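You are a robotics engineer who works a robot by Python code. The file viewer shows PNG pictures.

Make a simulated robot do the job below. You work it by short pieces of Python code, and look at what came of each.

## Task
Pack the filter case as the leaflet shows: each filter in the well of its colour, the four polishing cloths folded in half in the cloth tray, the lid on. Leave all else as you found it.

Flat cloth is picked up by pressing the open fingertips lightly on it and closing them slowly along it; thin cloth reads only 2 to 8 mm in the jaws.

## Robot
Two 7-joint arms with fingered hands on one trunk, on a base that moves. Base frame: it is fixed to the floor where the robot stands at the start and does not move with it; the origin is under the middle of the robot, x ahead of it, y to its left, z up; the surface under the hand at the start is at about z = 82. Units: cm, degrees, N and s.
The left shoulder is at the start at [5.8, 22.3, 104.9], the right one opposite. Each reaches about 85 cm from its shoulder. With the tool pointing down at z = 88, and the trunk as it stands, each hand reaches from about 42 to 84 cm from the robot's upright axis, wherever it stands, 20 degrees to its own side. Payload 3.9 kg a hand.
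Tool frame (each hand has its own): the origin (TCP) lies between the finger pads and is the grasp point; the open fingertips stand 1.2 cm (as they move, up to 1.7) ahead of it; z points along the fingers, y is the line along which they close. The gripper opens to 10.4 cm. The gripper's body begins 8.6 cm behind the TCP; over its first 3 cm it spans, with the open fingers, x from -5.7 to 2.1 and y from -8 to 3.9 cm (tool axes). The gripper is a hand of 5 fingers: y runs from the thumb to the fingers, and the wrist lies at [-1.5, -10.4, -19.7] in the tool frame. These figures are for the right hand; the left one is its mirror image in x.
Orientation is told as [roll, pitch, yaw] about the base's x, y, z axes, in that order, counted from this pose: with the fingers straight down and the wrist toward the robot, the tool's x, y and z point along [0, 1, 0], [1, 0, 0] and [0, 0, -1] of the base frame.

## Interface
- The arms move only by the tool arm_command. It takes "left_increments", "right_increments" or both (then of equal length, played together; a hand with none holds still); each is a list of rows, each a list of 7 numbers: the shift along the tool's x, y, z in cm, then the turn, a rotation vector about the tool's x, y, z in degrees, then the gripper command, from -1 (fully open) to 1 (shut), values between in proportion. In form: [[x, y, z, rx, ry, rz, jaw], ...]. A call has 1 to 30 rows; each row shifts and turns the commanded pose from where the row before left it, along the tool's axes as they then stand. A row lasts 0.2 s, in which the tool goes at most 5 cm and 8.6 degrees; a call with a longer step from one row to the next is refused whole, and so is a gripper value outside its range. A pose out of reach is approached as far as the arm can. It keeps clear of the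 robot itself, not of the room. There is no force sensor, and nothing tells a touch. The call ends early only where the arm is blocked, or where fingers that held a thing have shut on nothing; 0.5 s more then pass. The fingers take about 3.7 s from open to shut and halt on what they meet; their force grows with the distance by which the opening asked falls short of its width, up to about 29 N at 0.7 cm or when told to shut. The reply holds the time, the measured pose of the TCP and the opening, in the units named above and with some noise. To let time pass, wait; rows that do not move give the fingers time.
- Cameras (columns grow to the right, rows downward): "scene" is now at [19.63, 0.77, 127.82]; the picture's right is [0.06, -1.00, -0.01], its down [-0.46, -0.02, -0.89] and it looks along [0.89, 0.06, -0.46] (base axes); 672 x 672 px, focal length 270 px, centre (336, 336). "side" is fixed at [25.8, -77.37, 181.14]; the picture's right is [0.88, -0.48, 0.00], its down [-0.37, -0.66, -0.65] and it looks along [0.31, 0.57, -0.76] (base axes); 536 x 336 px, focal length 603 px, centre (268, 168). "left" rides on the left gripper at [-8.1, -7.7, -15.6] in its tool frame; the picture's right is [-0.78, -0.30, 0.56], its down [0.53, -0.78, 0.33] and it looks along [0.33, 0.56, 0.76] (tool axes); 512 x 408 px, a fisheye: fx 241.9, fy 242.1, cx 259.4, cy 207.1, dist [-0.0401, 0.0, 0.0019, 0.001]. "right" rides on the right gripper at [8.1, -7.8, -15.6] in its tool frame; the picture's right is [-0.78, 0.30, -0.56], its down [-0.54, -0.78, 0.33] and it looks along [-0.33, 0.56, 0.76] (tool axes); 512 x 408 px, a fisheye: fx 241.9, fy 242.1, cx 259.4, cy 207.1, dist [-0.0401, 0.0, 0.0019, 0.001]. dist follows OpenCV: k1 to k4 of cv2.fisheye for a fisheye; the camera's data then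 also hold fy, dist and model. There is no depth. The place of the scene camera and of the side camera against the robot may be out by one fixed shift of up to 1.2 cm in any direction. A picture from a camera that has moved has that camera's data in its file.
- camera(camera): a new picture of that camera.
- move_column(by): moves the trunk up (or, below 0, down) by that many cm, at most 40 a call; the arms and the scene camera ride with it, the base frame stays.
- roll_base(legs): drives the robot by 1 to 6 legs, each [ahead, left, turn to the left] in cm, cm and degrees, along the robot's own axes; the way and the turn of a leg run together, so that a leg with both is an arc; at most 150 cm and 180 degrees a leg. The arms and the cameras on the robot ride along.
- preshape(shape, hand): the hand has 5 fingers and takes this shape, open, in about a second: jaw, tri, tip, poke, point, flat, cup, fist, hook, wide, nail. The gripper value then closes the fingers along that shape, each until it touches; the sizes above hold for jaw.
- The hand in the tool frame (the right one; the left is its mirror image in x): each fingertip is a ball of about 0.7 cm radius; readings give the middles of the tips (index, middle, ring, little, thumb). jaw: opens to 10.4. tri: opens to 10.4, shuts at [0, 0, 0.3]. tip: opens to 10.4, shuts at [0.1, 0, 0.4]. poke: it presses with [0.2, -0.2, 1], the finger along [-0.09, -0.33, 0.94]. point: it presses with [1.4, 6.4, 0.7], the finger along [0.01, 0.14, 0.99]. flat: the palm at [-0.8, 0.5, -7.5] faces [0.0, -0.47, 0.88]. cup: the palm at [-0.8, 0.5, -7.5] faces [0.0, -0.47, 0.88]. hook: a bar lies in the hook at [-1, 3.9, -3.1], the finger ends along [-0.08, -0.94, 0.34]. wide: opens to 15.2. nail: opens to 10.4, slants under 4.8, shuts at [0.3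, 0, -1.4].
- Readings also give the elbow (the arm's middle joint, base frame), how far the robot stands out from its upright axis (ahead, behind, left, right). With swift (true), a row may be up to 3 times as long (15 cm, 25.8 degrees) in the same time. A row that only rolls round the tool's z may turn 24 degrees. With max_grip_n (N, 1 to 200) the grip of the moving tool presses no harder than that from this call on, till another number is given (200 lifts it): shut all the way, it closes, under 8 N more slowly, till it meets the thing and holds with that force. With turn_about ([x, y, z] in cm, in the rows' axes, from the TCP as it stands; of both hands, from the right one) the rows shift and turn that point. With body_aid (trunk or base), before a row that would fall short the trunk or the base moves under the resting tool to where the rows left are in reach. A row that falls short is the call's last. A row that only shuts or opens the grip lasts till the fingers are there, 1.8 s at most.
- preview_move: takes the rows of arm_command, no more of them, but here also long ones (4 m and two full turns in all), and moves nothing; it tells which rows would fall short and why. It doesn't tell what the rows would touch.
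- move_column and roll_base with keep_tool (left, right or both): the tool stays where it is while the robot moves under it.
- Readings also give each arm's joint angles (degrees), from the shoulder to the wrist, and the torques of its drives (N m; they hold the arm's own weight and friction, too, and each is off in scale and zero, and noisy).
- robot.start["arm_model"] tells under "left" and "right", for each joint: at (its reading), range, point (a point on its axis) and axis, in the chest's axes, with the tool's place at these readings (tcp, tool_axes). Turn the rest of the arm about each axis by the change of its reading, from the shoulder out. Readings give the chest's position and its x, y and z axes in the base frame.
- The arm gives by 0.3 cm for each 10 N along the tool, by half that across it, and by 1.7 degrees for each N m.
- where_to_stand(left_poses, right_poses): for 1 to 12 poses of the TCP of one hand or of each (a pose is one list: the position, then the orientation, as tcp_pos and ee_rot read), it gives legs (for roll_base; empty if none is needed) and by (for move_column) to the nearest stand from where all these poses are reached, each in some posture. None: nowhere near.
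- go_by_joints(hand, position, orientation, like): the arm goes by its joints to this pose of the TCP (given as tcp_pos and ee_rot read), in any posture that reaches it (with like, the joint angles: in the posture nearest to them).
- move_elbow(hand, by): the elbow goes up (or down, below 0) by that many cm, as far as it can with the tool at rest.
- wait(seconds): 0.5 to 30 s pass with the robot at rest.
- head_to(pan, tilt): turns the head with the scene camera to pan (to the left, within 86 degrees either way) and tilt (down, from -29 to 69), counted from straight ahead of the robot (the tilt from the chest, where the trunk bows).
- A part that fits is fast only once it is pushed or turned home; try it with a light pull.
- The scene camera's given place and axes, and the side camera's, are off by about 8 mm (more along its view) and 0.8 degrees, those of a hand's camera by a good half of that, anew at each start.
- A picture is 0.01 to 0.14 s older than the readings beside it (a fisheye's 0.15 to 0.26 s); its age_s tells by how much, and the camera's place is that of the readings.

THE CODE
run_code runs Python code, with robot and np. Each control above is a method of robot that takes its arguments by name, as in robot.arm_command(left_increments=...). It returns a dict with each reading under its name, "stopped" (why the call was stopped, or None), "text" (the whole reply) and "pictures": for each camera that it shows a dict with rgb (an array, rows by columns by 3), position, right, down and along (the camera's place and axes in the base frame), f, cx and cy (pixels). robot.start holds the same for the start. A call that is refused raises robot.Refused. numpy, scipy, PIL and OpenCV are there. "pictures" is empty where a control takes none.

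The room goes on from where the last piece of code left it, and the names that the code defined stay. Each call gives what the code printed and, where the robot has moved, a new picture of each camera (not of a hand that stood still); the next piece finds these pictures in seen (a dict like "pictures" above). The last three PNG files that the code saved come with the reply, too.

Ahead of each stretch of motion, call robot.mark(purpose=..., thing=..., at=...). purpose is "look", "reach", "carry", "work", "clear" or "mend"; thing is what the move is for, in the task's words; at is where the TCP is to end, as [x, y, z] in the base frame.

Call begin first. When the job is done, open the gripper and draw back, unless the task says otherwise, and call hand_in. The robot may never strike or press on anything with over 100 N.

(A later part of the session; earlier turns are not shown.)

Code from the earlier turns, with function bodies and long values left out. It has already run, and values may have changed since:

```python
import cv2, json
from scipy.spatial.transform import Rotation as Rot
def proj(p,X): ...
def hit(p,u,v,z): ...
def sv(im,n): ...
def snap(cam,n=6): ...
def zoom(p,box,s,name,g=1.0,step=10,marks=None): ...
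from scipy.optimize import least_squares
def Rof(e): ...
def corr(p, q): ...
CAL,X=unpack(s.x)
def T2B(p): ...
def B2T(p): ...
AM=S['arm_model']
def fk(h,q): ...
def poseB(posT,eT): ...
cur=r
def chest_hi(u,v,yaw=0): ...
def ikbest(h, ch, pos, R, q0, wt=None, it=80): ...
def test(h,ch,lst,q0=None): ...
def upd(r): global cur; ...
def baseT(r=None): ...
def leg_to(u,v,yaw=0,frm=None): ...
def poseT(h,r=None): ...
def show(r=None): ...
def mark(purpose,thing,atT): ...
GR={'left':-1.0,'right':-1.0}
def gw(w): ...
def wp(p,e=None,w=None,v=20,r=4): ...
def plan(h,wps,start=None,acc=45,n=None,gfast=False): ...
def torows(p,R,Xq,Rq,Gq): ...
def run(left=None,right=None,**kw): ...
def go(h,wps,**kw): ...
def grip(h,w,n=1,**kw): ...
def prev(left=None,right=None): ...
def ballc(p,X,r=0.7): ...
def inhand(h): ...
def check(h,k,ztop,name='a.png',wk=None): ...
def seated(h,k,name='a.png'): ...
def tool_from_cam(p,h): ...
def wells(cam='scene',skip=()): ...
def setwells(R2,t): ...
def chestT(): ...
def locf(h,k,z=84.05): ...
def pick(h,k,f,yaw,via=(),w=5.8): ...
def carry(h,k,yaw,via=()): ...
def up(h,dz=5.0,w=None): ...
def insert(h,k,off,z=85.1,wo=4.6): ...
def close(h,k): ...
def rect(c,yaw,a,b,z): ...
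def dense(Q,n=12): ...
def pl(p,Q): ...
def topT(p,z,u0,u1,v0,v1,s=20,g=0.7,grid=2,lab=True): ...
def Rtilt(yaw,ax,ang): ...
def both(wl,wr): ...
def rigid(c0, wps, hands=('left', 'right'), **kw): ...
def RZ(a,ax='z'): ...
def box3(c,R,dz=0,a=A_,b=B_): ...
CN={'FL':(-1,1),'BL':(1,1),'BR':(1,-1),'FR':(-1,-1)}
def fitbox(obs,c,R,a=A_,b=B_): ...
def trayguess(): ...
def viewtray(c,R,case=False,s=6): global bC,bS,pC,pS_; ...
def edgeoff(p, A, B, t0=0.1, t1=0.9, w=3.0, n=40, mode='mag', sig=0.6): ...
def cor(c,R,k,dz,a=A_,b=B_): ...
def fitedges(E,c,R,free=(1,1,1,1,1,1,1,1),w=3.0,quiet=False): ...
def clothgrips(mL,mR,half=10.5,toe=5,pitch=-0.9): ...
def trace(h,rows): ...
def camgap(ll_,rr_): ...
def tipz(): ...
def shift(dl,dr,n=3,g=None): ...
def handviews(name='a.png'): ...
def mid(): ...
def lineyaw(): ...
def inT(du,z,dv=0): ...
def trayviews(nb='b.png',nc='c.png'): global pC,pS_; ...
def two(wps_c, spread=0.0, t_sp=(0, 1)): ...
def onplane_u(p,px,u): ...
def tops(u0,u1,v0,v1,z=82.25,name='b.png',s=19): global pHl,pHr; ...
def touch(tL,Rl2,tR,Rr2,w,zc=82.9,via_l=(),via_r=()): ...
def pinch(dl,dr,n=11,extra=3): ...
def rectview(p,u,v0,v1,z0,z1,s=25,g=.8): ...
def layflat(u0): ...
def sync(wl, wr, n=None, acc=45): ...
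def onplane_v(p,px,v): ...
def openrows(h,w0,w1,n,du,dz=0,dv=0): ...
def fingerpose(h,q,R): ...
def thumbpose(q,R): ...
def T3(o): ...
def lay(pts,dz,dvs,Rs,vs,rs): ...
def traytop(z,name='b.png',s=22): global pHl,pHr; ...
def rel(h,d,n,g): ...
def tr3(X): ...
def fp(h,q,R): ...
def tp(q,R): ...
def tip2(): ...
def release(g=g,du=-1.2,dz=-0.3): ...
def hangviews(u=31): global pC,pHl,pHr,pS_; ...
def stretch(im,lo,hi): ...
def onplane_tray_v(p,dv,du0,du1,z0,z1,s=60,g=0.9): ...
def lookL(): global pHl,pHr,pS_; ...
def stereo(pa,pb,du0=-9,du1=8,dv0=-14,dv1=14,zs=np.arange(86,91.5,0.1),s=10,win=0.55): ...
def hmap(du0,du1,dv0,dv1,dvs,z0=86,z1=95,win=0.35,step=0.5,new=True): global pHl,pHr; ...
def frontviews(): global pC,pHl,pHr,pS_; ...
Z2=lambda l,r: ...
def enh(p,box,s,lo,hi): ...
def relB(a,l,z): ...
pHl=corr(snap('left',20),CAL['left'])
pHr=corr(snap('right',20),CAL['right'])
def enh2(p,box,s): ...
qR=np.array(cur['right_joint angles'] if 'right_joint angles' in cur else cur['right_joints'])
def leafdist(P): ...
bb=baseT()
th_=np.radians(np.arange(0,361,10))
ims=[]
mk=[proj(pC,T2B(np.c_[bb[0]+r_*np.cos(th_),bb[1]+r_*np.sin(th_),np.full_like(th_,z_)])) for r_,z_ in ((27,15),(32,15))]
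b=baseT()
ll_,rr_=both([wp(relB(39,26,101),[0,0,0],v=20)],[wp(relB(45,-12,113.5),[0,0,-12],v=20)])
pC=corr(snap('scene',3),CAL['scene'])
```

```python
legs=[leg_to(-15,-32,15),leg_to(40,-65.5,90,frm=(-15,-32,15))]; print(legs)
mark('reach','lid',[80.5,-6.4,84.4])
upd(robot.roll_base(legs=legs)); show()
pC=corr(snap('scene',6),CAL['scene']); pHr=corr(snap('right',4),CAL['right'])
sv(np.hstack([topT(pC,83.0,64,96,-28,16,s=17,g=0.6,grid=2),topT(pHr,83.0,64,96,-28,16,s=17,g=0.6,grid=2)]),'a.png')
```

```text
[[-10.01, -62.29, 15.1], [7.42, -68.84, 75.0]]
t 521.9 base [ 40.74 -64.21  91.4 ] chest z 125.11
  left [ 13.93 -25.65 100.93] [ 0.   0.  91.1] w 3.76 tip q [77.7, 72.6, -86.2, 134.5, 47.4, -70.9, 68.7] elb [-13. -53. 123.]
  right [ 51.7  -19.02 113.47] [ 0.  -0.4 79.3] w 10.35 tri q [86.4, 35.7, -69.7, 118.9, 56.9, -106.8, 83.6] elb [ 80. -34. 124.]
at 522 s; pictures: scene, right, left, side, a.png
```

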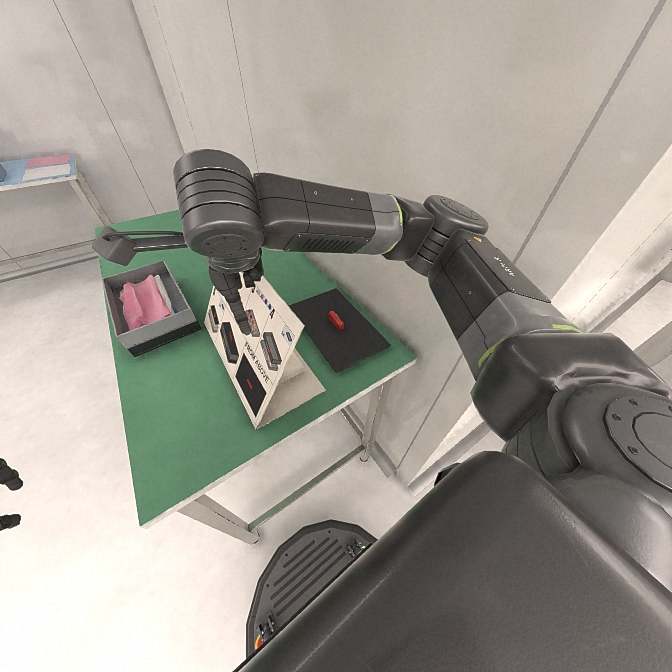

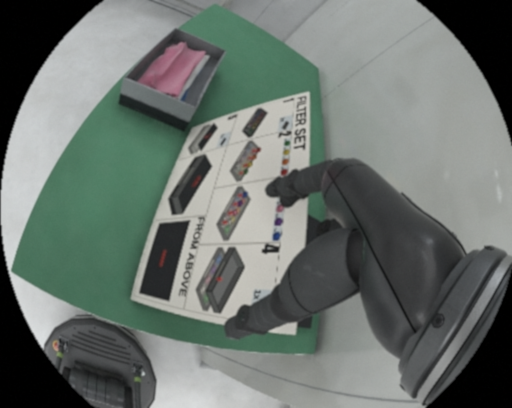

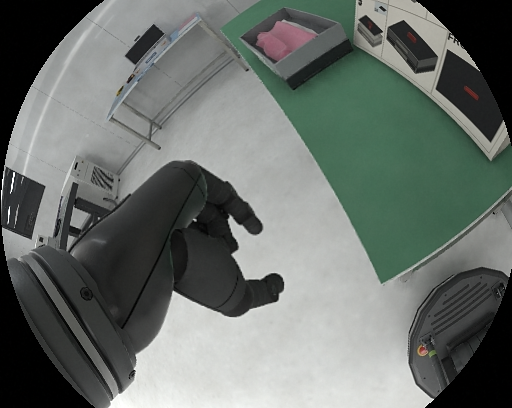

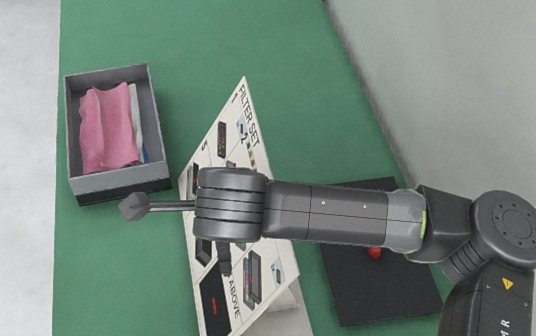

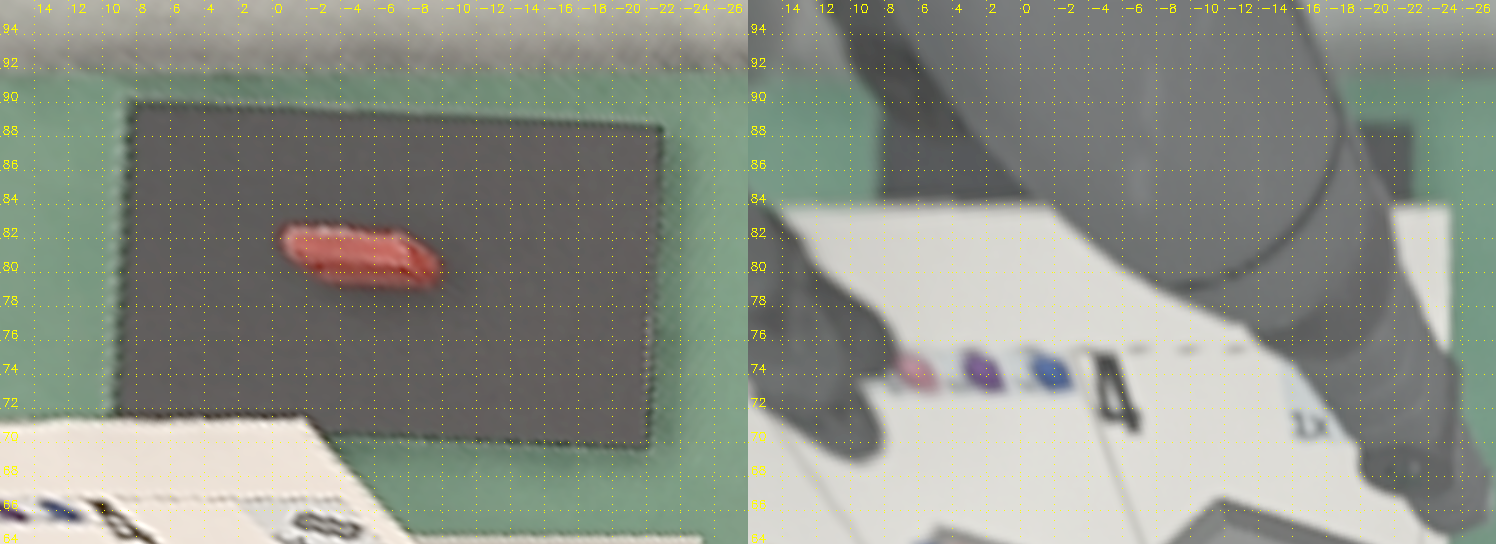

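```python
zoom(pC,(330,330,480,510),6,'a.png',0.9); zoom(pC,(230,270,400,440),6,'b.png',0.8)
for px in [(397,476),(410,494),(385,455),(375,440)]: print(px,B2T(hit(pC,*px,0.0)).round(1))
for px in [(325,391),(305,370),(256,429)]: print(px,B2T(hit(pC,*px,82.2)).round(1))
print(cur['stands out'],cur['right_elbow'],B2T(cur['right_elbow']))
```

```text
(397, 476) [ 93.  -42.3   0. ]
(410, 494) [ 92.8 -51.5   0. ]
(385, 455) [ 94.7 -31.4  -0. ]
(375, 440) [ 95.3 -22.6   0. ]
(325, 391) [ 64.4 -25.   82.2]
(305, 370) [ 63.3 -16.4  82.2]
(256, 429) [ 45.5 -24.6  82.2]
[52.0, 32.0, 60.0, 47.0] [66.2, -56.5, 124.0] [ 79.94662214 -34.39807565 124.        ]
at 522 s; pictures: a.png, b.png
```

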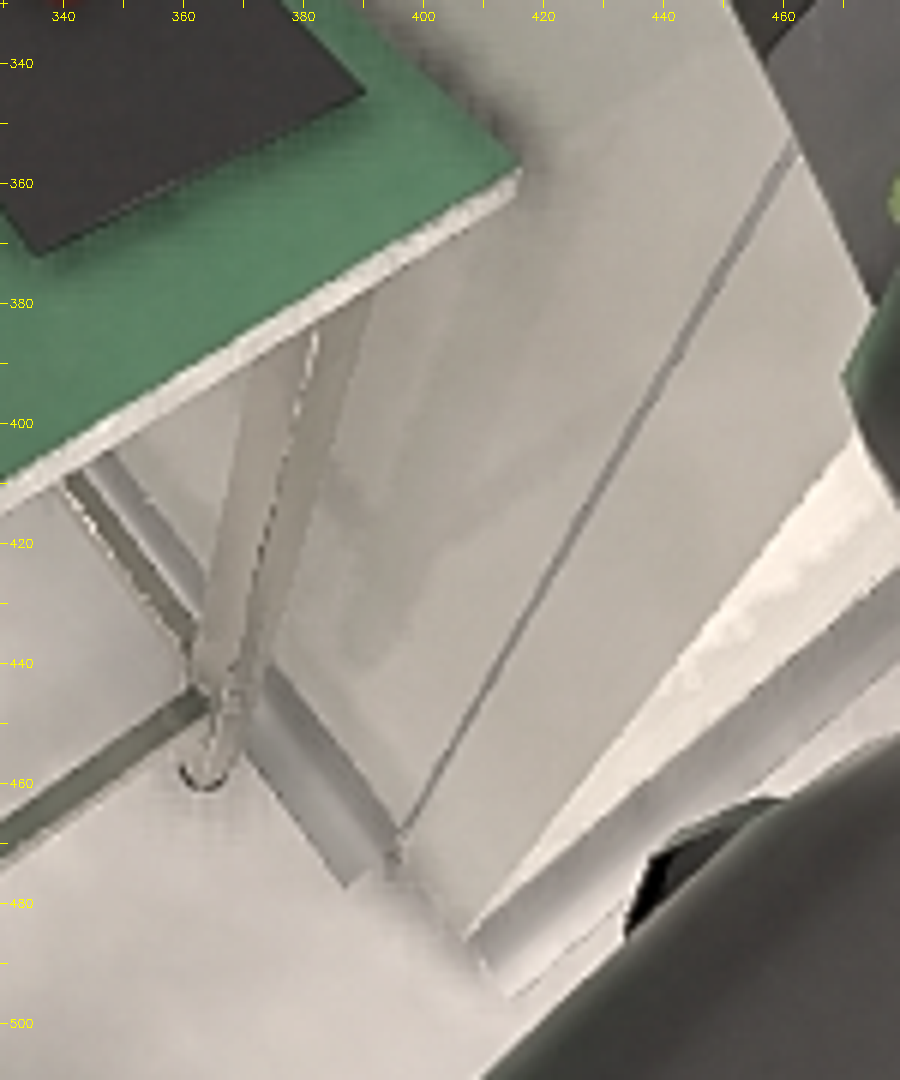

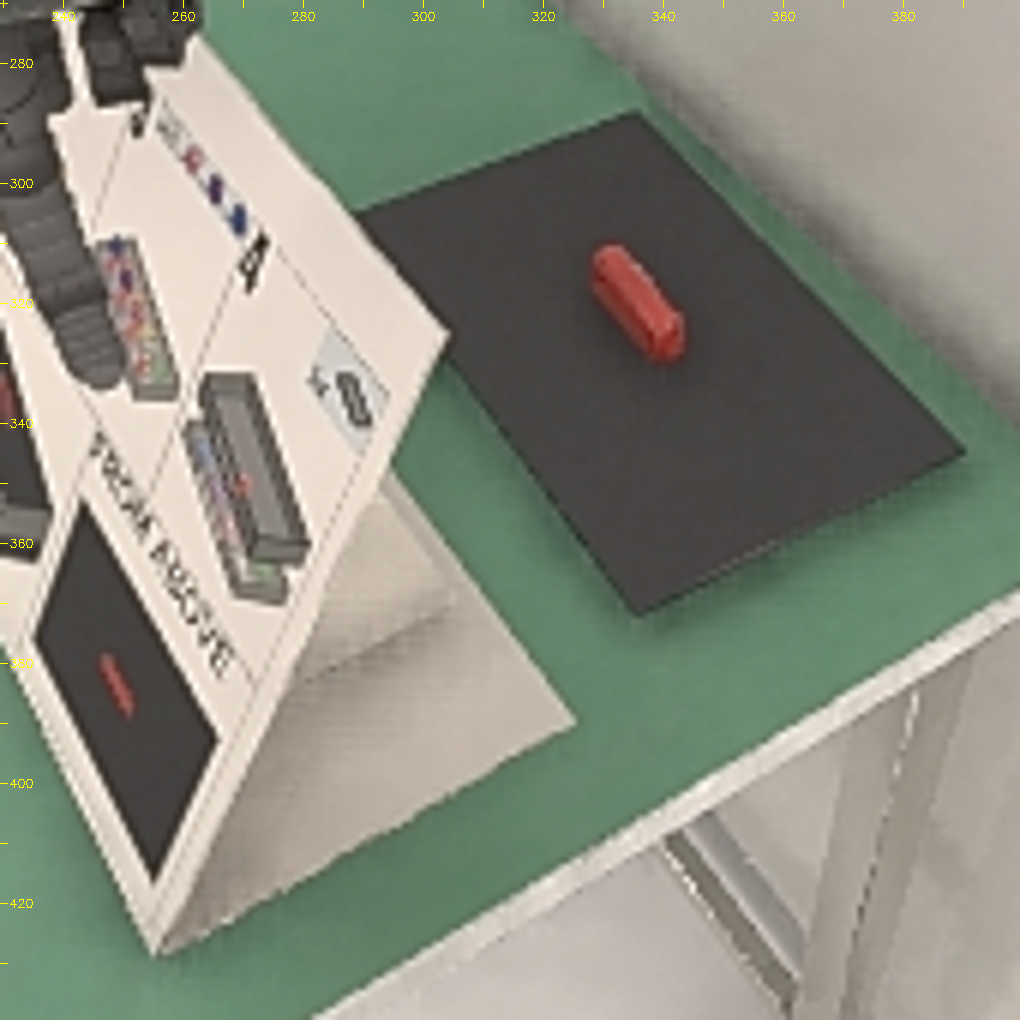

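```python
import inspect
show()
```

```text
t 521.9 base [ 40.74 -64.21  91.4 ] chest z 125.11
  left [ 13.93 -25.65 100.93] [ 0.   0.  91.1] w 3.76 tip q [77.7, 72.6, -86.2, 134.5, 47.4, -70.9, 68.7] elb [-13. -53. 123.]
  right [ 51.7  -19.02 113.47] [ 0.  -0.4 79.3] w 10.35 tri q [86.4, 35.7, -69.7, 118.9, 56.9, -106.8, 83.6] elb [ 80. -34. 124.]
at 522 s; pictures: none, as the robot has not moved
```

```python
S={c:corr(snap(c),CAL[c]) for c in ['scene','side','right','left']}
print(CAL)
sv(S['scene']['rgb'],'a.png')
sv(np.hstack([S['right']['rgb'],S['left']['rgb']]),'b.png')
im=topT(S['scene'],83.0,64,96,-28,14,s=22,g=0.8)
sv(im,'c.png')
```

```text
{'scene': array([ 0.533557  ,  0.17570264,  0.64407983,  0.44421411,  0.28243061, -0.11844162, -0.28189153,  0.46813138, -0.06907946]), 'side': array([ 0.08205827, -0.15035211,  0.56656871, -0.18645832,  0.01087147,  0.18732139]), 'left': array([-0.22427826, -0.06837549,  0.61522773, -0.11375551,  0.35085426, -0.24341249]), 'right': array([-0.28383716, -0.01417986,  0.89437821, -0.47611564, -0.33676201,  0.05714815])}
at 522 s; pictures: a.png, b.png, c.png
```

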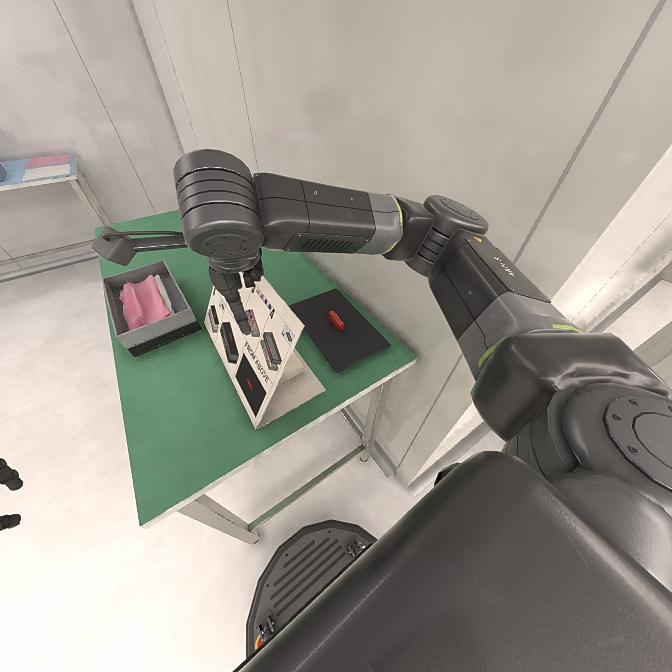

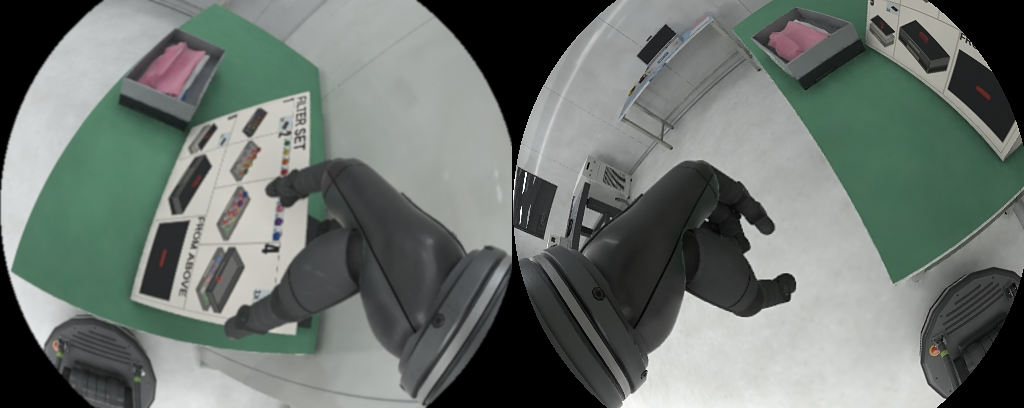

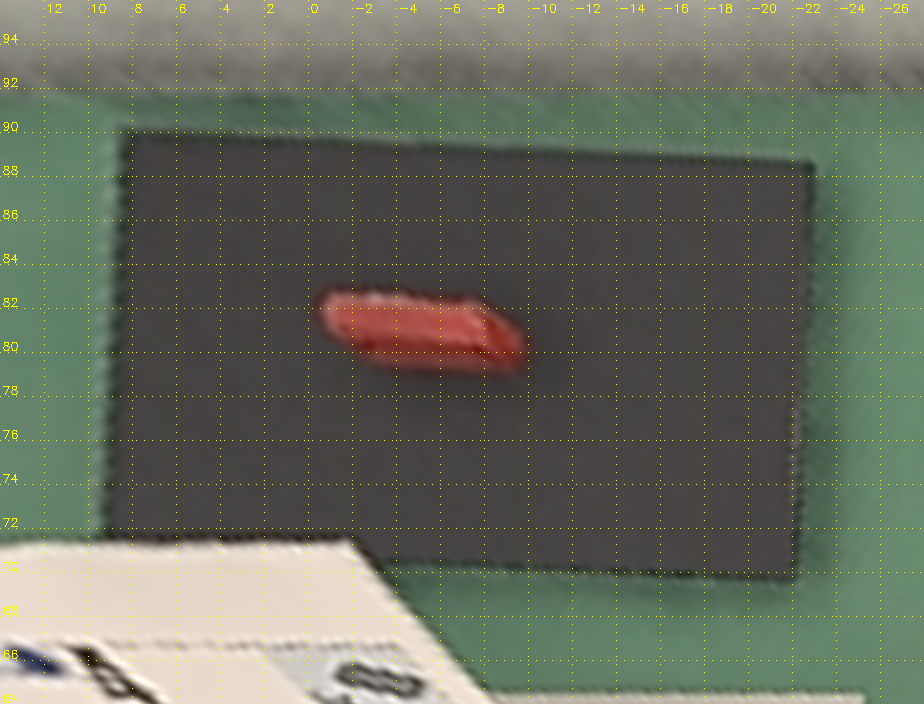

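```python
rows=plan('right',[wp((66,-15,113.5),(0,0,45),w=6,r=8),wp((79.3,-8,113),(0,0,5),r=8),wp((79.8,-6.8,96),(0,0,-3))])
print(len(rows)); prev(right=rows)
print(robot.start['arm_model']['right'])
```

```text
17
every row is in reach
right fingertips at the last pose, as now bent (base frame): [[80.2, -31.3, 95.6], [79.6, -32.9, 95.5], [72.8, -32.2, 101.5], [72.3, -33.2, 102.1], [68.7, -28.0, 95.7]]
{'at': [117.75, 46.34, -75.54, 123.2, -100.76, 97.36, -105.37], 'range': [[-66.0, 170.0], [-23.0, 147.0], [-147.0, 147.0], [2.0, 144.0], [-164.0, 164.0], [-115.0, 115.0], [-172.0, 172.0]], 'point': [[3.79, -15.39, 0.03], [3.79, -22.34, 0.03], [9.79, -29.46, 3.2], [24.79, -44.71, 11.68], [27.2, -35.94, 15.56], [28.98, -16.3, 21.36], [33.0, -16.29, 17.61]], 'axis': [[0.0001, -1.0, -0.0004], [0.4672, 0.0004, -0.8841], [0.6104, -0.7236, 0.3223], [-0.6121, -0.1727, 0.7717], [0.0864, 0.9554, 0.2823], [-0.6579, 0.2675, -0.704], [0.7309, 0.0015, -0.6825]], 'slides': [False, False, False, False, False, False, False], 'tcp': [42.68, -14.76, 3.74], 'tool_axes': [[0.0006, 1.0, 0.0029], [0.9849, -0.0011, 0.173], [0.173, 0.0028, -0.9849]]}
at 522 s; pictures: scene, side
```

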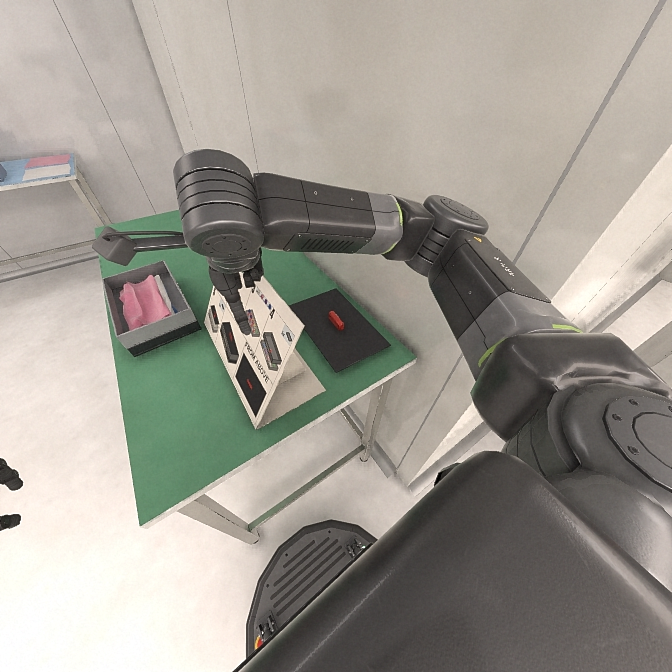

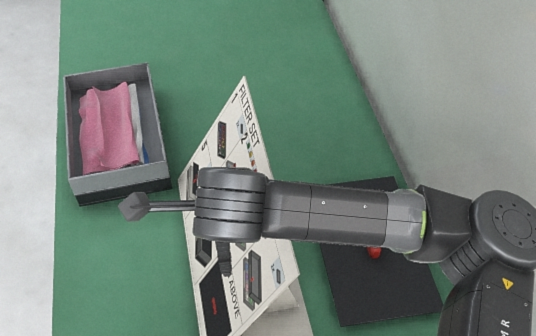

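```python
SN=S; S=robot.start
ch=chestT(); q=np.array(cur['right_joints'] if 'right_joints' in cur else qR,float)
print([k for k in cur.keys()])
rows=plan('right',[wp((66,-15,113.5),(0,0,45),w=6,r=8),wp((79.3,-8,113),(0,0,5),r=8),wp((79.8,-6.8,84.4),(0,0,-3))])
q=np.array([86.4, 35.7, -69.7, 118.9, 56.9, -106.8, 83.6]); q2=q.copy()
def ikmin(h,ch,pos,R,q0):
    cp,cR=ch; posc=cR.T@(np.asarray(pos,float)-cp); Rc_=cR.T@R; rg=np.array(AM[h]['range'])
    def f(q):
        p,Rc,pts,axs=fk(h,q)
        return np.r_[10*(posc-p),250*Rot.from_matrix(Rc_@Rc.T).as_rotvec(),0.02*(q-q0)]
    s=least_squares(f,np.clip(q0,rg[:,0]+.1,rg[:,1]-.1),bounds=(rg[:,0],rg[:,1])); q=s.x
    return q,fk(h,q)[2]@cR.T+cp
for p,R in trace('right',rows):
    q,err,mg,pts=ikbest('right',ch,p,R,q); q2,pts2=ikmin('right',ch,p,R,q2)
    print(p.round(0),'best elb',pts[3].round(0),'wr',pts[5].round(0),leafdist(pts[5]).round(1),'| min',q2.round(0),'elb',pts2[3].round(0),pts2[4].round(0))
LC=np.array([79.8,-6.8,83.0]); LY=-2.9
sv(np.hstack([zoom(SN['side'],(310,165,460,336),4,None,g=0.7,marks=[pl(SN['side'],rect(LC,LY,9.5,15.67,83))]),zoom(SN['scene'],(280,275,400,389),6,None,g=0.7,marks=[pl(SN['scene'],rect(LC,LY,9.5,15.67,83))])]),'a.png')
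```

```text
['stopped', 'text', 'time_s', 'left_tcp_pos', 'left_ee_rot', 'left_width', 'left_shape', 'left_fingertips', 'left_joint angles', 'left_joint torques', 'left_elbow', 'right_tcp_pos', 'right_ee_rot', 'right_width', 'right_shape', 'right_fingertips', 'right_joint angles', 'right_joint torques', 'right_elbow', 'trunk travel left (down, up)', 'robot x, y, heading', 'stands out', 'chest position', 'chest axes', 'head pan, tilt', 'cut short', 'pictures']
[ 52. -19. 113.] best elb [ 80. -38. 138.] wr [ 52. -29. 133.] [26.6] | min [  86.   36.  -70.  118.   57. -107.   84.] elb [ 80. -35. 124.] [ 71. -32. 127.]
[ 54. -18. 113.] best elb [ 81. -39. 138.] wr [ 53. -29. 133.] [26.2] | min [  86.   38.  -70.  118.   56. -108.   86.] elb [ 81. -35. 124.] [ 72. -32. 127.]
[ 57. -17. 113.] best elb [ 82. -39. 138.] wr [ 54. -28. 133.] [25.6] | min [  86.   40.  -70.  116.   56. -110.   88.] elb [ 82. -36. 124.] [ 73. -32. 127.]
[ 60. -17. 113.] best elb [ 83. -40. 138.] wr [ 56. -26. 133.] [25.2] | min [  86.   42.  -70.  114.   55. -112.   90.] elb [ 83. -37. 124.] [ 75. -32. 127.]
[ 63. -16. 113.] best elb [ 83. -40. 137.] wr [ 58. -25. 133.] [24.9] | min [  86.   44.  -70.  112.   55. -113.   92.] elb [ 84. -37. 124.] [ 76. -32. 127.]
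[ 66. -15. 113.] best elb [ 84. -40. 137.] wr [ 59. -23. 133.] [24.7] | min [  86.   46.  -70.  108.   54. -114.   94.] elb [ 84. -38. 124.] [ 77. -32. 127.]
[ 68. -14. 113.] best elb [ 84. -40. 137.] wr [ 61. -22. 133.] [24.6] | min [  87.   46.  -71.  104.   54. -115.   96.] elb [ 85. -38. 125.] [ 78. -32. 127.]
[ 70. -13. 113.] best elb [ 84. -40. 136.] wr [ 62. -20. 133.] [24.6] | min [  89.   47.  -74.  100.   54. -115.   99.] elb [ 85. -38. 125.] [ 78. -31. 128.]
[ 72. -12. 113.] best elb [ 84. -40. 136.] wr [ 64. -17. 133.] [24.7] | min [  91.   46.  -77.   94.   54. -115.  101.] elb [ 85. -38. 126.] [ 79. -30. 128.]
[ 75. -10. 113.] best elb [ 83. -39. 136.] wr [ 65. -15. 133.] [24.7] | min [  92.   46.  -79.   88.   54. -115.  103.] elb [ 84. -38. 126.] [ 79. -30. 128.]
[ 76. -10. 112.] best elb [ 83. -38. 135.] wr [ 66. -13. 132.] [24.2] | min [  92.   44.  -81.   83.   54. -115.  106.] elb [ 84. -37. 126.] [ 79. -29. 128.]
[ 78.  -9. 111.] best elb [ 82. -38. 134.] wr [ 67. -11. 131.] [23.4] | min [  92.   43.  -82.   77.   54. -115.  110.] elb [ 83. -37. 126.] [ 79. -28. 128.]
[ 79.  -8. 108.] best elb [ 82. -37. 132.] wr [ 69. -10. 127.] [20.7] | min [  89.   43.  -83.   73.   53. -111.  110.] elb [ 83. -37. 125.] [ 80. -27. 126.]
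[ 79.  -8. 104.] best elb [ 82. -36. 130.] wr [ 69. -10. 124.] [17.3] | min [  85.   42.  -84.   72.   52. -107.  112.] elb [ 83. -37. 123.] [ 80. -27. 123.]
[ 80.  -7. 100.] best elb [ 82. -36. 127.] wr [ 69.  -9. 120.] [14.1] | min [  81.   41.  -85.   69.   51. -104.  115.] elb [ 82. -36. 121.] [ 79. -27. 121.]
[80. -7. 96.] best elb [ 81. -35. 125.] wr [ 69.  -9. 116.] [11.3] | min [  78.   39.  -86.   66.   50. -100.  117.] elb [ 82. -36. 120.] [ 79. -27. 118.]
[80. -7. 92.] best elb [ 80. -35. 122.] wr [ 69.  -8. 112.] [9.4] | min [ 74.  37. -86.  62.  49. -96. 118.] elb [ 80. -36. 118.] [ 78. -27. 116.]
[80. -7. 88.] best elb [ 79. -34. 120.] wr [ 69.  -8. 108.] [8.7] | min [ 71.  34. -87.  56.  48. -92. 119.] elb [ 79. -36. 116.] [ 77. -26. 113.]
[80. -7. 85.] best elb [ 77. -34. 118.] wr [ 69.  -8. 105.] [8.3] | min [ 69.  32. -87.  51.  48. -89. 120.] elb [ 78. -35. 115.] [ 76. -26. 111.]
[80. -7. 84.] best elb [ 77. -34. 117.] wr [ 69.  -8. 104.] [8.2] | min [ 68.  31. -87.  48.  48. -88. 119.] elb [ 77. -35. 114.] [ 76. -26. 111.]
at 522 s; pictures: a.png
```

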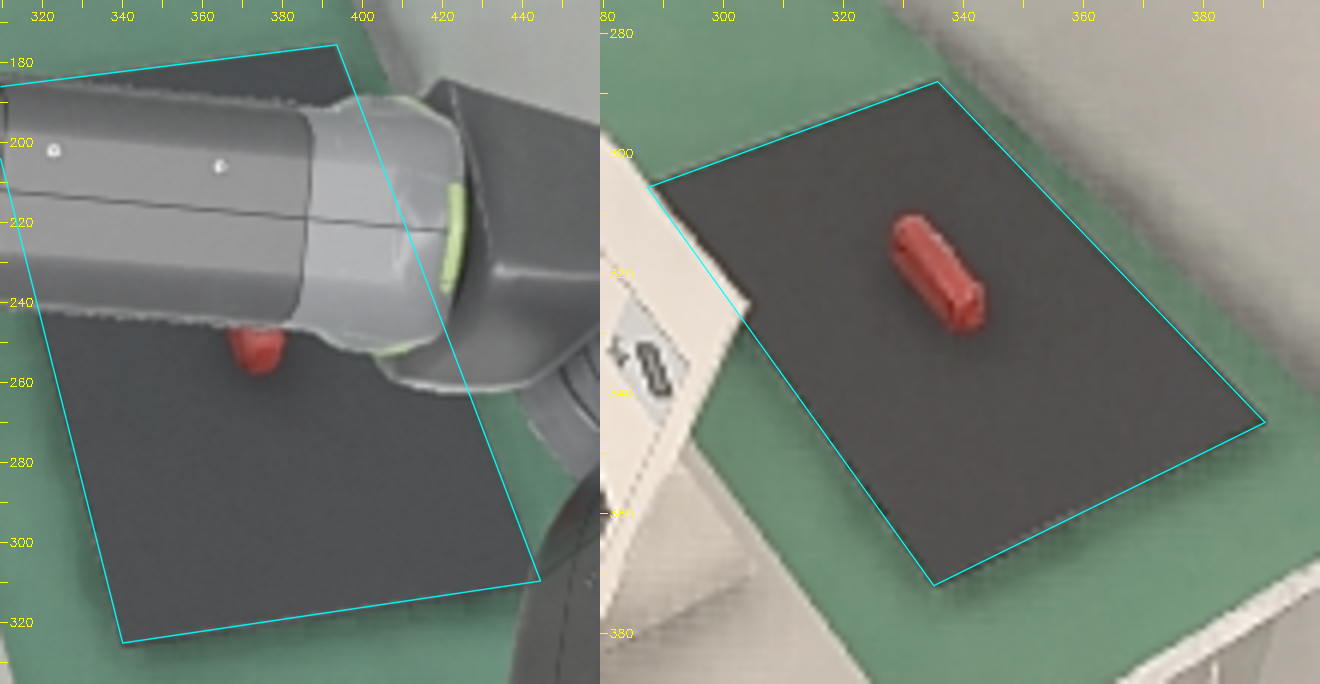

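```python
def simpath(wps,q0=None,start=None,pr=True):
    rows=plan('right',wps,start=start); q2=np.array(cur['right_joint angles'] if q0 is None else q0,float); q=q2.copy(); o=[]
    p,R=start or poseT('right')
    for r_ in rows:
        p=p+R@np.array(r_[:3]); R=R@Rot.from_rotvec(r_[3:6],degrees=True).as_matrix()
        q,err,mg,pts=ikbest('right',ch,p,R,q); q2,pts2=ikmin('right',ch,p,R,q2); o.append((pts[3][0],pts2[3][0]))
        if pr: print(p.round(0),'best elb',pts[3].round(0),'wr',pts[5].round(0),leafdist(pts[5]).round(1),'| min',q2.round(0),'elb',pts2[3].round(0),'tipgap',leafdist(p+R@[0,-3,1]).round(1))
    print('max elbow u',np.max(o,0).round(1),len(rows)); return rows
rows=simpath([wp((62,-3,113.5),(0,0,55),w=6,r=12),wp((78.5,-5,112.5),(0,0,10),r=10),wp((79.8,-6.8,92),(0,0,-3))])
rows=simpath([wp((58,-5,113.5),(0,0,70),w=6,r=10),wp((76,-3,113),(0,0,15),r=12),wp((79.8,-6.8,92),(0,0,-3))])
```

```text
[ 52. -18. 113.] best elb [ 80. -38. 138.] wr [ 52. -29. 133.] [26.6] | min [  86.   36.  -70.  117.   56. -106.   83.] elb [ 80. -35. 124.] tipgap [9.6]
[ 54. -16. 113.] best elb [ 80. -38. 138.] wr [ 52. -26. 133.] [26.] | min [  86.   36.  -70.  112.   55. -105.   82.] elb [ 80. -35. 124.] tipgap [8.5]
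[ 56. -13. 113.] best elb [ 80. -37. 137.] wr [ 54. -23. 133.] [25.6] | min [  87.   36.  -71.  105.   53. -104.   80.] elb [ 80. -35. 124.] tipgap [6.9]
[ 58.  -9. 113.] best elb [ 80. -37. 136.] wr [ 55. -19. 133.] [25.3] | min [  87.   36.  -72.   97.   52. -102.   78.] elb [ 80. -34. 124.] tipgap [5.4]
[ 61.  -7. 113.] best elb [ 79. -36. 135.] wr [ 57. -16. 133.] [24.9] | min [  88.   35.  -72.   90.   50. -101.   78.] elb [ 79. -34. 125.] tipgap [4.1]
[ 64.  -5. 113.] best elb [ 79. -36. 135.] wr [ 58. -14. 133.] [24.6] | min [  88.   35.  -73.   84.   49. -101.   78.] elb [ 79. -34. 125.] tipgap [4.1]
[ 66.  -4. 113.] best elb [ 79. -36. 135.] wr [ 60. -13. 133.] [24.5] | min [  88.   35.  -73.   81.   48. -103.   81.] elb [ 79. -34. 125.] tipgap [5.]
[ 68.  -4. 113.] best elb [ 79. -36. 135.] wr [ 61. -12. 133.] [24.4] | min [  89.   35.  -73.   78.   47. -105.   84.] elb [ 79. -34. 125.] tipgap [6.5]
[ 71.  -4. 113.] best elb [ 79. -36. 135.] wr [ 62. -11. 133.] [24.3] | min [  89.   36.  -73.   75.   46. -107.   87.] elb [ 80. -34. 125.] tipgap [8.3]
[ 73.  -4. 113.] best elb [ 80. -36. 134.] wr [ 64. -10. 132.] [24.1] | min [  88.   36.  -73.   73.   45. -109.   91.] elb [ 80. -35. 125.] tipgap [10.2]
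[ 75.  -5. 112.] best elb [ 80. -36. 134.] wr [ 65.  -9. 131.] [23.5] | min [  88.   37.  -73.   71.   45. -111.   94.] elb [ 80. -35. 125.] tipgap [11.7]
[ 76.  -5. 110.] best elb [ 80. -36. 133.] wr [ 66.  -8. 130.] [22.5] | min [  86.   36.  -73.   68.   44. -112.   99.] elb [ 80. -35. 124.] tipgap [13.]
[ 78.  -5. 107.] best elb [ 80. -36. 131.] wr [ 68.  -8. 127.] [20.1] | min [  83.   38.  -73.   67.   44. -110.  102.] elb [ 81. -35. 123.] tipgap [14.4]
[ 79.  -6. 104.] best elb [ 81. -35. 129.] wr [ 69.  -8. 123.] [17.] | min [  80.   38.  -74.   67.   43. -108.  106.] elb [ 81. -36. 121.] tipgap [14.7]
[ 79.  -6. 100.] best elb [ 80. -35. 127.] wr [ 69.  -8. 119.] [13.8] | min [  76.   38.  -74.   65.   42. -106.  110.] elb [ 81. -36. 119.] tipgap [14.4]
[80. -6. 96.] best elb [ 80. -35. 124.] wr [ 69.  -8. 115.] [11.1] | min [  72.   37.  -75.   62.   42. -103.  113.] elb [ 80. -36. 117.] tipgap [14.2]
[80. -7. 93.] best elb [ 80. -34. 123.] wr [ 69.  -8. 113.] [9.8] | min [  70.   36.  -75.   60.   41. -101.  115.] elb [ 80. -36. 116.] tipgap [14.]
[80. -7. 92.] best elb [ 79. -34. 122.] wr [ 69.  -8. 112.] [9.5] | min [  69.   35.  -75.   59.   41. -100.  116.] elb [ 80. -36. 116.] tipgap [13.9]
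max elbow u [80.7 81. ] 18
[ 52. -18. 113.] best elb [ 80. -38. 138.] wr [ 51. -29. 133.] [26.6] | min [  86.   36.  -70.  117.   56. -106.   82.] elb [ 80. -35. 124.] tipgap [9.7]
[ 53. -16. 113.] best elb [ 80. -38. 137.] wr [ 52. -26. 133.] [26.] | min [  86.   36.  -70.  112.   55. -104.   79.] elb [ 80. -35. 124.] tipgap [8.8]
[ 55. -12. 113.] best elb [ 80. -37. 136.] wr [ 53. -23. 133.] [25.6] | min [  87.   36.  -71.  104.   54. -101.   75.] elb [ 80. -35. 124.] tipgap [7.5]
[ 57.  -9. 113.] best elb [ 80. -36. 135.] wr [ 55. -19. 133.] [25.2] | min [ 87.  36. -71.  97.  53. -98.  72.] elb [ 80. -34. 124.] tipgap [5.9]
[ 60.  -6. 113.] best elb [ 80. -36. 134.] wr [ 57. -17. 133.] [24.8] | min [ 87.  36. -71.  91.  52. -96.  69.] elb [ 80. -35. 124.] tipgap [4.3]
[ 61.  -5. 113.] best elb [ 80. -36. 135.] wr [ 58. -15. 133.] [24.8] | min [ 88.  36. -72.  88.  51. -98.  73.] elb [ 80. -34. 125.] tipgap [3.9]
[ 63.  -5. 113.] best elb [ 79. -36. 135.] wr [ 58. -14. 133.] [24.7] | min [  88.   35.  -72.   85.   49. -100.   76.] elb [ 79. -34. 125.] tipgap [4.]
[ 65.  -4. 113.] best elb [ 79. -36. 135.] wr [ 59. -13. 133.] [24.6] | min [  88.   35.  -73.   82.   48. -102.   79.] elb [ 79. -34. 125.] tipgap [4.7]
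[ 67.  -4. 113.] best elb [ 79. -36. 135.] wr [ 60. -12. 133.] [24.5] | min [  88.   35.  -73.   79.   47. -104.   82.] elb [ 79. -34. 125.] tipgap [5.9]
[ 69.  -4. 113.] best elb [ 79. -36. 135.] wr [ 62. -11. 133.] [24.2] | min [  88.   35.  -73.   76.   46. -106.   86.] elb [ 79. -34. 125.] tipgap [7.4]
[ 71.  -4. 112.] best elb [ 79. -35. 134.] wr [ 63. -10. 132.] [23.8] | min [  88.   35.  -73.   73.   45. -108.   89.] elb [ 79. -34. 125.] tipgap [8.7]
[ 73.  -4. 112.] best elb [ 79. -35. 134.] wr [ 64.  -9. 131.] [23.] | min [  88.   34.  -73.   69.   44. -109.   93.] elb [ 79. -34. 124.] tipgap [9.9]
[ 74.  -4. 110.] best elb [ 78. -35. 133.] wr [ 65.  -8. 130.] [21.9] | min [  87.   34.  -73.   66.   44. -110.   97.] elb [ 79. -34. 124.] tipgap [11.1]
[ 77.  -4. 107.] best elb [ 79. -35. 131.] wr [ 67.  -7. 127.] [19.2] | min [  83.   35.  -74.   65.   43. -108.  100.] elb [ 80. -35. 122.] tipgap [12.8]
[ 78.  -5. 103.] best elb [ 80. -35. 129.] wr [ 68.  -7. 123.] [16.1] | min [  80.   36.  -74.   65.   42. -107.  104.] elb [ 80. -35. 121.] tipgap [13.4]
[78. -5. 99.] best elb [ 80. -35. 127.] wr [ 68.  -8. 119.] [13.1] | min [  76.   36.  -74.   64.   42. -105.  108.] elb [ 80. -35. 119.] tipgap [13.6]
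[79. -6. 96.] best elb [ 80. -34. 124.] wr [ 69.  -8. 115.] [10.8] | min [  72.   36.  -74.   62.   41. -103.  112.] elb [ 80. -36. 117.] tipgap [13.7]
[80. -7. 93.] best elb [ 79. -34. 123.] wr [ 69.  -8. 113.] [9.7] | min [  70.   35.  -75.   60.   41. -101.  115.] elb [ 80. -36. 116.] tipgap [13.9]
[80. -7. 92.] best elb [ 79. -34. 122.] wr [ 69.  -8. 112.] [9.5] | min [  69.   35.  -75.   59.   41. -100.  115.] elb [ 80. -36. 116.] tipgap [13.9]
max elbow u [80.3 80.1] 19
at 522 s; pictures: none, as the robot has not moved
```

```python
mark('reach','lid',(79.8,-6.8,91))
rows=plan('right',[wp((62,-3,114),(0,0,55),w=5,r=12),wp((78.5,-5,113),(0,0,10),r=10),wp((79.8,-6.8,91),(0,0,-2.9))])
r=run(right=rows); show()
SN={c:corr(snap(c),CAL[c]) for c in ['scene','side','right']}
def handle(c,yaw): return [rect(c,yaw,.9,3.75,83),rect(c,yaw,.9,3.75,85)]
p=SN['right']
sv(zoom(p,(0,0,512,408),2.2,None,g=0.7,step=20,marks=[pl(p,rect(LC,LY,9.5,15.67,83))]+[pl(p,a) for a in handle(LC,LY)]),'a.png')
```

```text
t 526.7 base [ 40.76 -64.22  91.4 ] chest z 125.02
  left [ 14.08 -25.62 100.96] [ 0.1  0.  91.1] w 3.76 tip q [77.8, 72.7, -86.1, 134.6, 47.6, -71.0, 68.6] elb [-13. -53. 123.]
  right [79.9  -6.77 90.96] [ 0.2 -0.1 -2.8] w 5.0 tri q [70.2, 35.8, -79.0, 59.5, 43.7, -98.4, 117.5] elb [ 80. -36. 116.]
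at 527 s; pictures: scene, right, side, a.png
```

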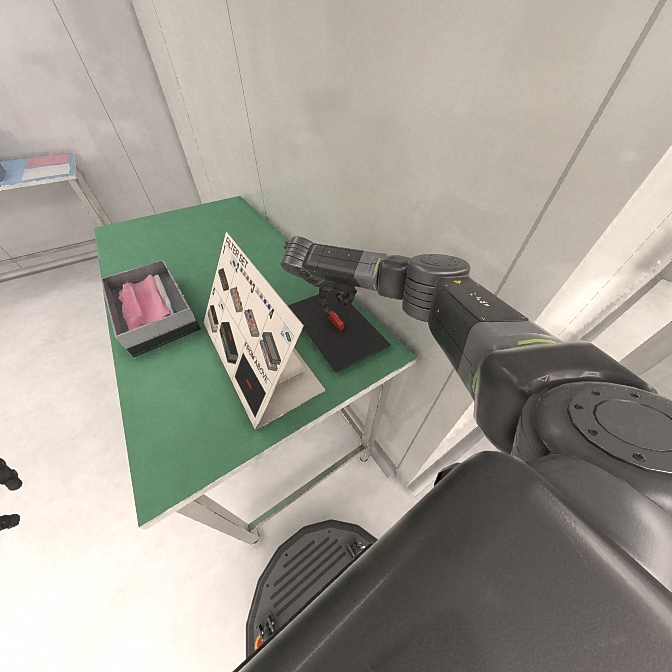

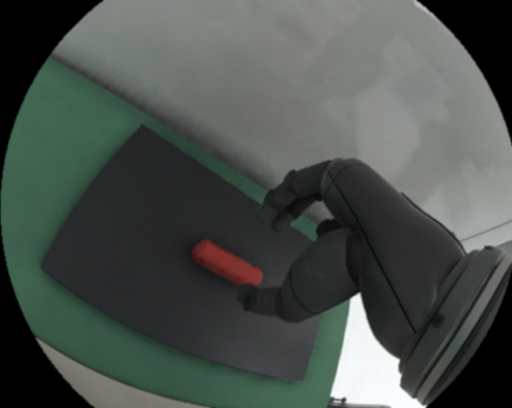

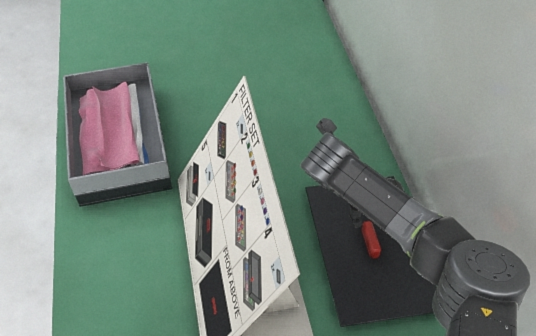

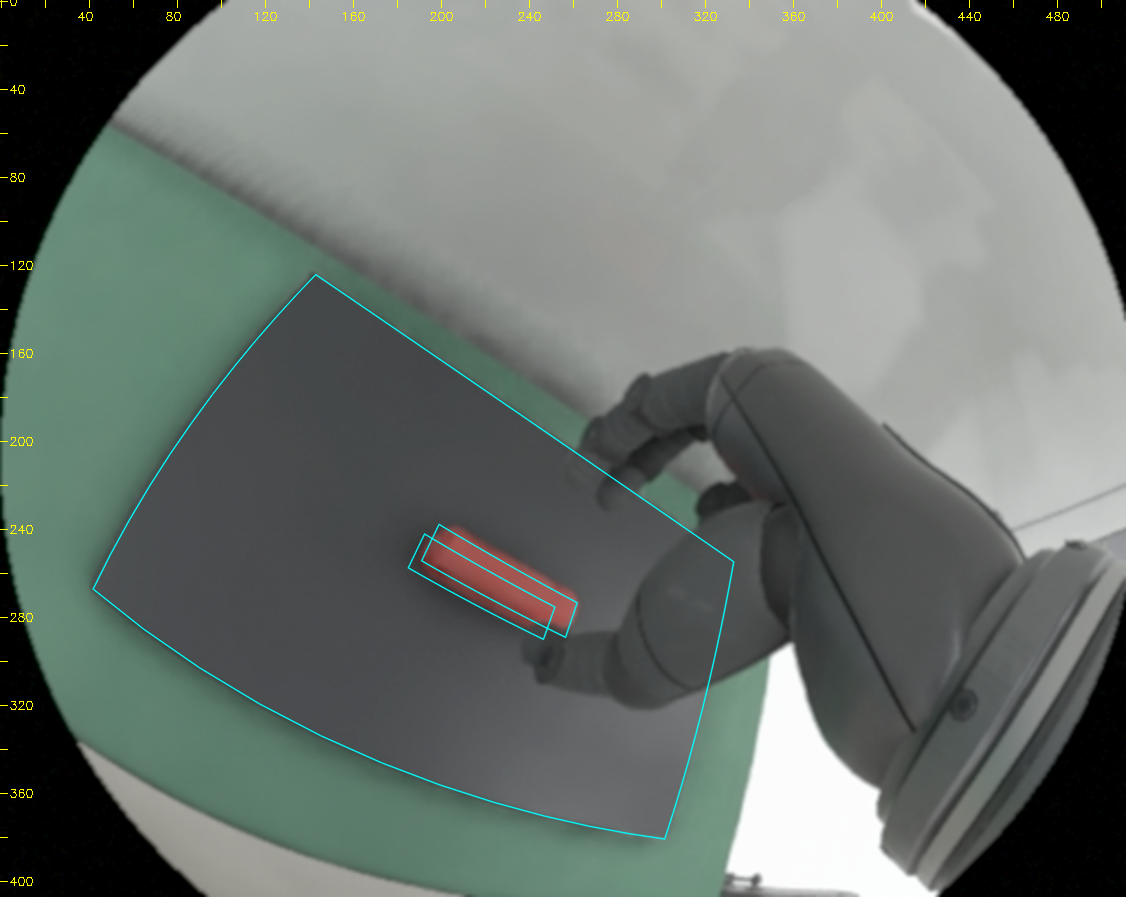

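```python
print(CN)
SN={c:corr(snap(c,10),CAL[c]) for c in ['scene','side','right']}
LID0=dict(SN)
a=zoom(SN['right'],(180,225,280,305),7,None,g=0.6)
b_=zoom(SN['side'],(350,205,400,275),8,None,g=0.6)
c_=zoom(SN['scene'],(316,296,356,340),12.73,None,g=0.6)
sv(np.hstack([a[:560],b_[:560],c_[:560]]),'a.png')
print(np.round(cur['right_fingertips'],2))
```

```text
{'FL': (-1, 1), 'BL': (1, 1), 'BR': (1, -1), 'FR': (-1, -1)}
[[ 0.92  3.13  0.4 ]
 [-0.78  3.2   0.41]
 [-2.52 -0.73 -5.55]
 [-3.6  -0.86 -6.1 ]
 [-0.01 -3.32  0.34]]
at 527 s; pictures: a.png
```

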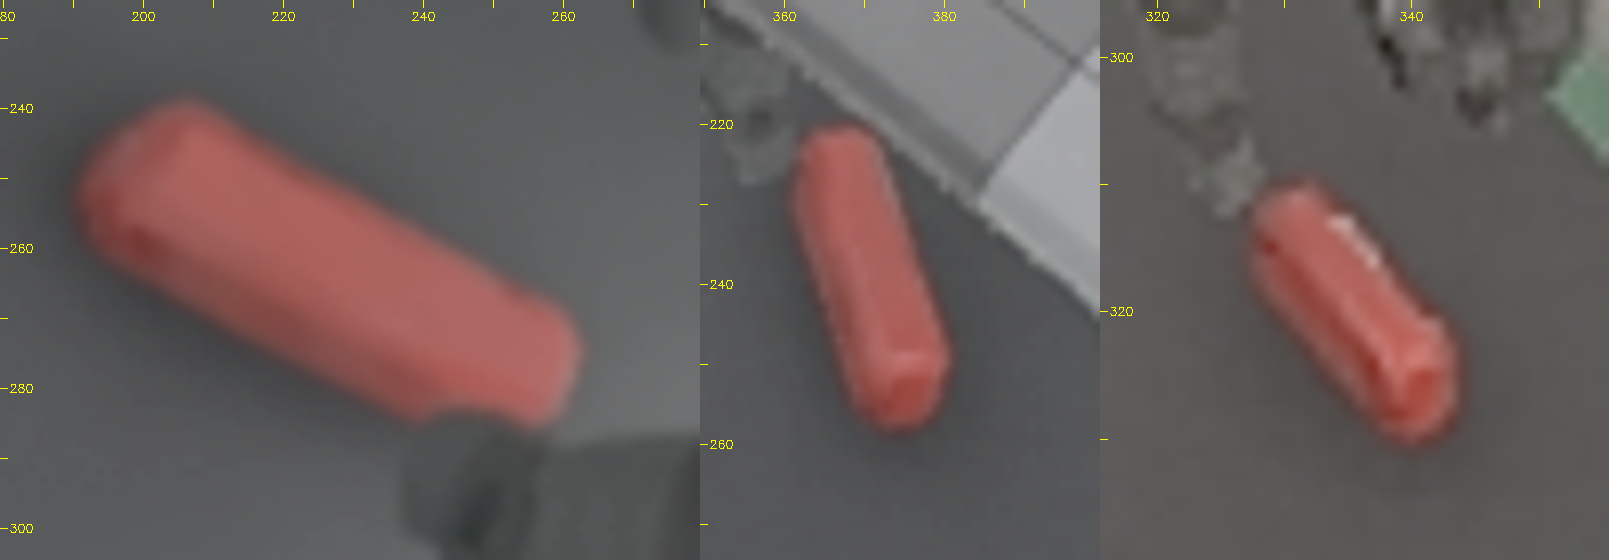

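```python
RL=Rot.from_euler('z',LY,degrees=True).as_matrix()
pr,ps,pc=SN['right'],SN['side'],SN['scene']
E=[(pr,'FL',0,'BL',0,.05,.45,'green'),(pr,'FL',0,'BL',0,.55,.95,'green'),(pr,'BL',0,'BR',0,.03,.25,'green'),(pr,'BL',0,'BR',0,.25,.48,'green'),
   (pr,'FL',0,'FR',0,.05,.3,'green'),(pr,'FL',0,'FR',0,.35,.6,'green'),(pr,'FL',0,'FR',0,.65,.95,'green'),(pr,'FR',0,'BR',0,.05,.35,'green'),
   (ps,'FL',0,'FR',0,.05,.45,'green'),(ps,'FL',0,'FR',0,.55,.95,'green'),(ps,'FR',0,'BR',0,.05,.7,'green'),
   (pc,'FL',0,'FR',0,.5,.95,'green'),(pc,'FR',0,'BR',0,.05,.95,'green'),(pc,'BL',0,'BR',0,.5,.95,'green'),(pc,'FL',0,'BL',0,.1,.45,'green')]
c1,R1=fitedges(E,LC,RL,free=(1,1,1,0,0,1,1,1))
c2,R2=fitedges(E[:8],LC,RL,free=(1,1,1,0,0,1,0,0))
# handle silhouette fit
def redpts(p,box):
    im=p['rgb'].astype(np.float32); s=6
    sub=cv2.resize(im[box[1]:box[3],box[0]:box[2]],None,fx=s,fy=s,interpolation=cv2.INTER_CUBIC)
    rd=sub[...,0]-.5*(sub[...,1]+sub[...,2]); m=(rd>0.45*np.percentile(rd[rd>20],60)).astype(np.uint8)
    c=max(cv2.findContours(m,0,1)[0],key=len)[:,0,:]; return (c+.5)/s-.5+box[:2]
HP=[(pr,redpts(pr,(180,225,280,305))),(ps,redpts(ps,(350,205,400,275))),(pc,redpts(pc,(316,296,356,340)))]
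ang=np.radians(np.arange(0,360,15)); D=np.stack([np.cos(ang),np.sin(ang)],1)
sph=np.random.default_rng(0).normal(size=(300,3)); sph/=np.linalg.norm(sph,axis=1,keepdims=True)
def hmodel(x):
    u,v,a,b,z0,z1,rr=x
    C=np.array([[sa*(a-rr),sb*(b-rr),z] for sa in(-1,1) for sb in(-1,1) for z in(z0+rr,z1-rr)])
    return ((C[:,None]+rr*sph[None]).reshape(-1,3))@RL.T+[u,v,0]
def f(x):
    X=T2B(hmodel(x)); o=[]
    for k,(p,c) in enumerate(HP):
        d=(proj(p,X)@D.T).max(0)-(c@D.T).max(0)
        if k==0: d=d*((ang<np.radians(60))|(ang>np.radians(125)))*.5
        o+=list(d)
    return np.array(o)
s=least_squares(f,[79.8,-6.8,.9,3.7,83,85,.4],loss='soft_l1'); print(s.x.round(2),np.abs(s.fun).mean())
```

```text
offs [-1.6 -1.4 -0.5 -0.6  1.1  1.1  0.9  1.   0.5  0.4  1.5 -0.   0.6 -0.4 -0.2] g [5. 5. 5. 5. 5. 4. 5. 7. 6. 6. 6. 7. 7. 8. 9.]
res [ 0.  -0.  -0.1  0.   0.  -0.1 -0.2  0.1  0.1  0.2 -0.2  0.4  0.2  0.1 -0.1]
pose [79.8  -6.83 82.97] [-0.    0.   -2.85] size 9.61 15.87
offs [-1.6 -1.4 -0.5 -0.6  1.1  1.1  0.9  1. ] g [5. 5. 5. 5. 5. 4. 5. 7.]
res [ 0.   0.  -0.1 -0.   0.1 -0.  -0.  -0.1]
pose [79.72 -6.71 83.24] [-0.    0.   -2.88] size 9.5 15.67
[79.88 -6.86  1.    3.63 83.02 86.17  0.89] 0.15634339276704626
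at 527 s; pictures: none, as the robot has not moved
```

```python
def enh(p,box,s,marks=None):
    im=p['rgb'][box[1]:box[3],box[0]:box[2]].astype(np.float32)
    im=cv2.resize(im,None,fx=s,fy=s,interpolation=cv2.INTER_LANCZOS4)
    lo,hi=np.percentile(im,0.5),np.percentile(im,99.8); im=np.clip((im-lo)/(hi-lo),0,1)**0.8*255; im=im.astype(np.uint8)
    for m in marks or []:
        q=(np.atleast_2d(m)-np.array(box[:2])+.5)*s; cv2.polylines(im,[(q*16).astype(np.int32)],False,(0,255,255),1,cv2.LINE_AA,4)
    return im
ims=[];ims2=[]
for p,box,s_ in [(pr,(185,228,270,298),7),(ps,(355,213,390,262),10),(pc,(322,302,350,337),14)]:
    ims.append(enh(p,box,s_)[:490])
    ims2.append(enh(p,box,s_,[pl(p,rect((79.85,-6.85),LY,1,3.6,z)) for z in (83,84,85,86)])[:490])
sv(np.vstack([np.hstack(ims),np.hstack(ims2)]),'a.png')
```

```text
at 527 s; pictures: a.png
```

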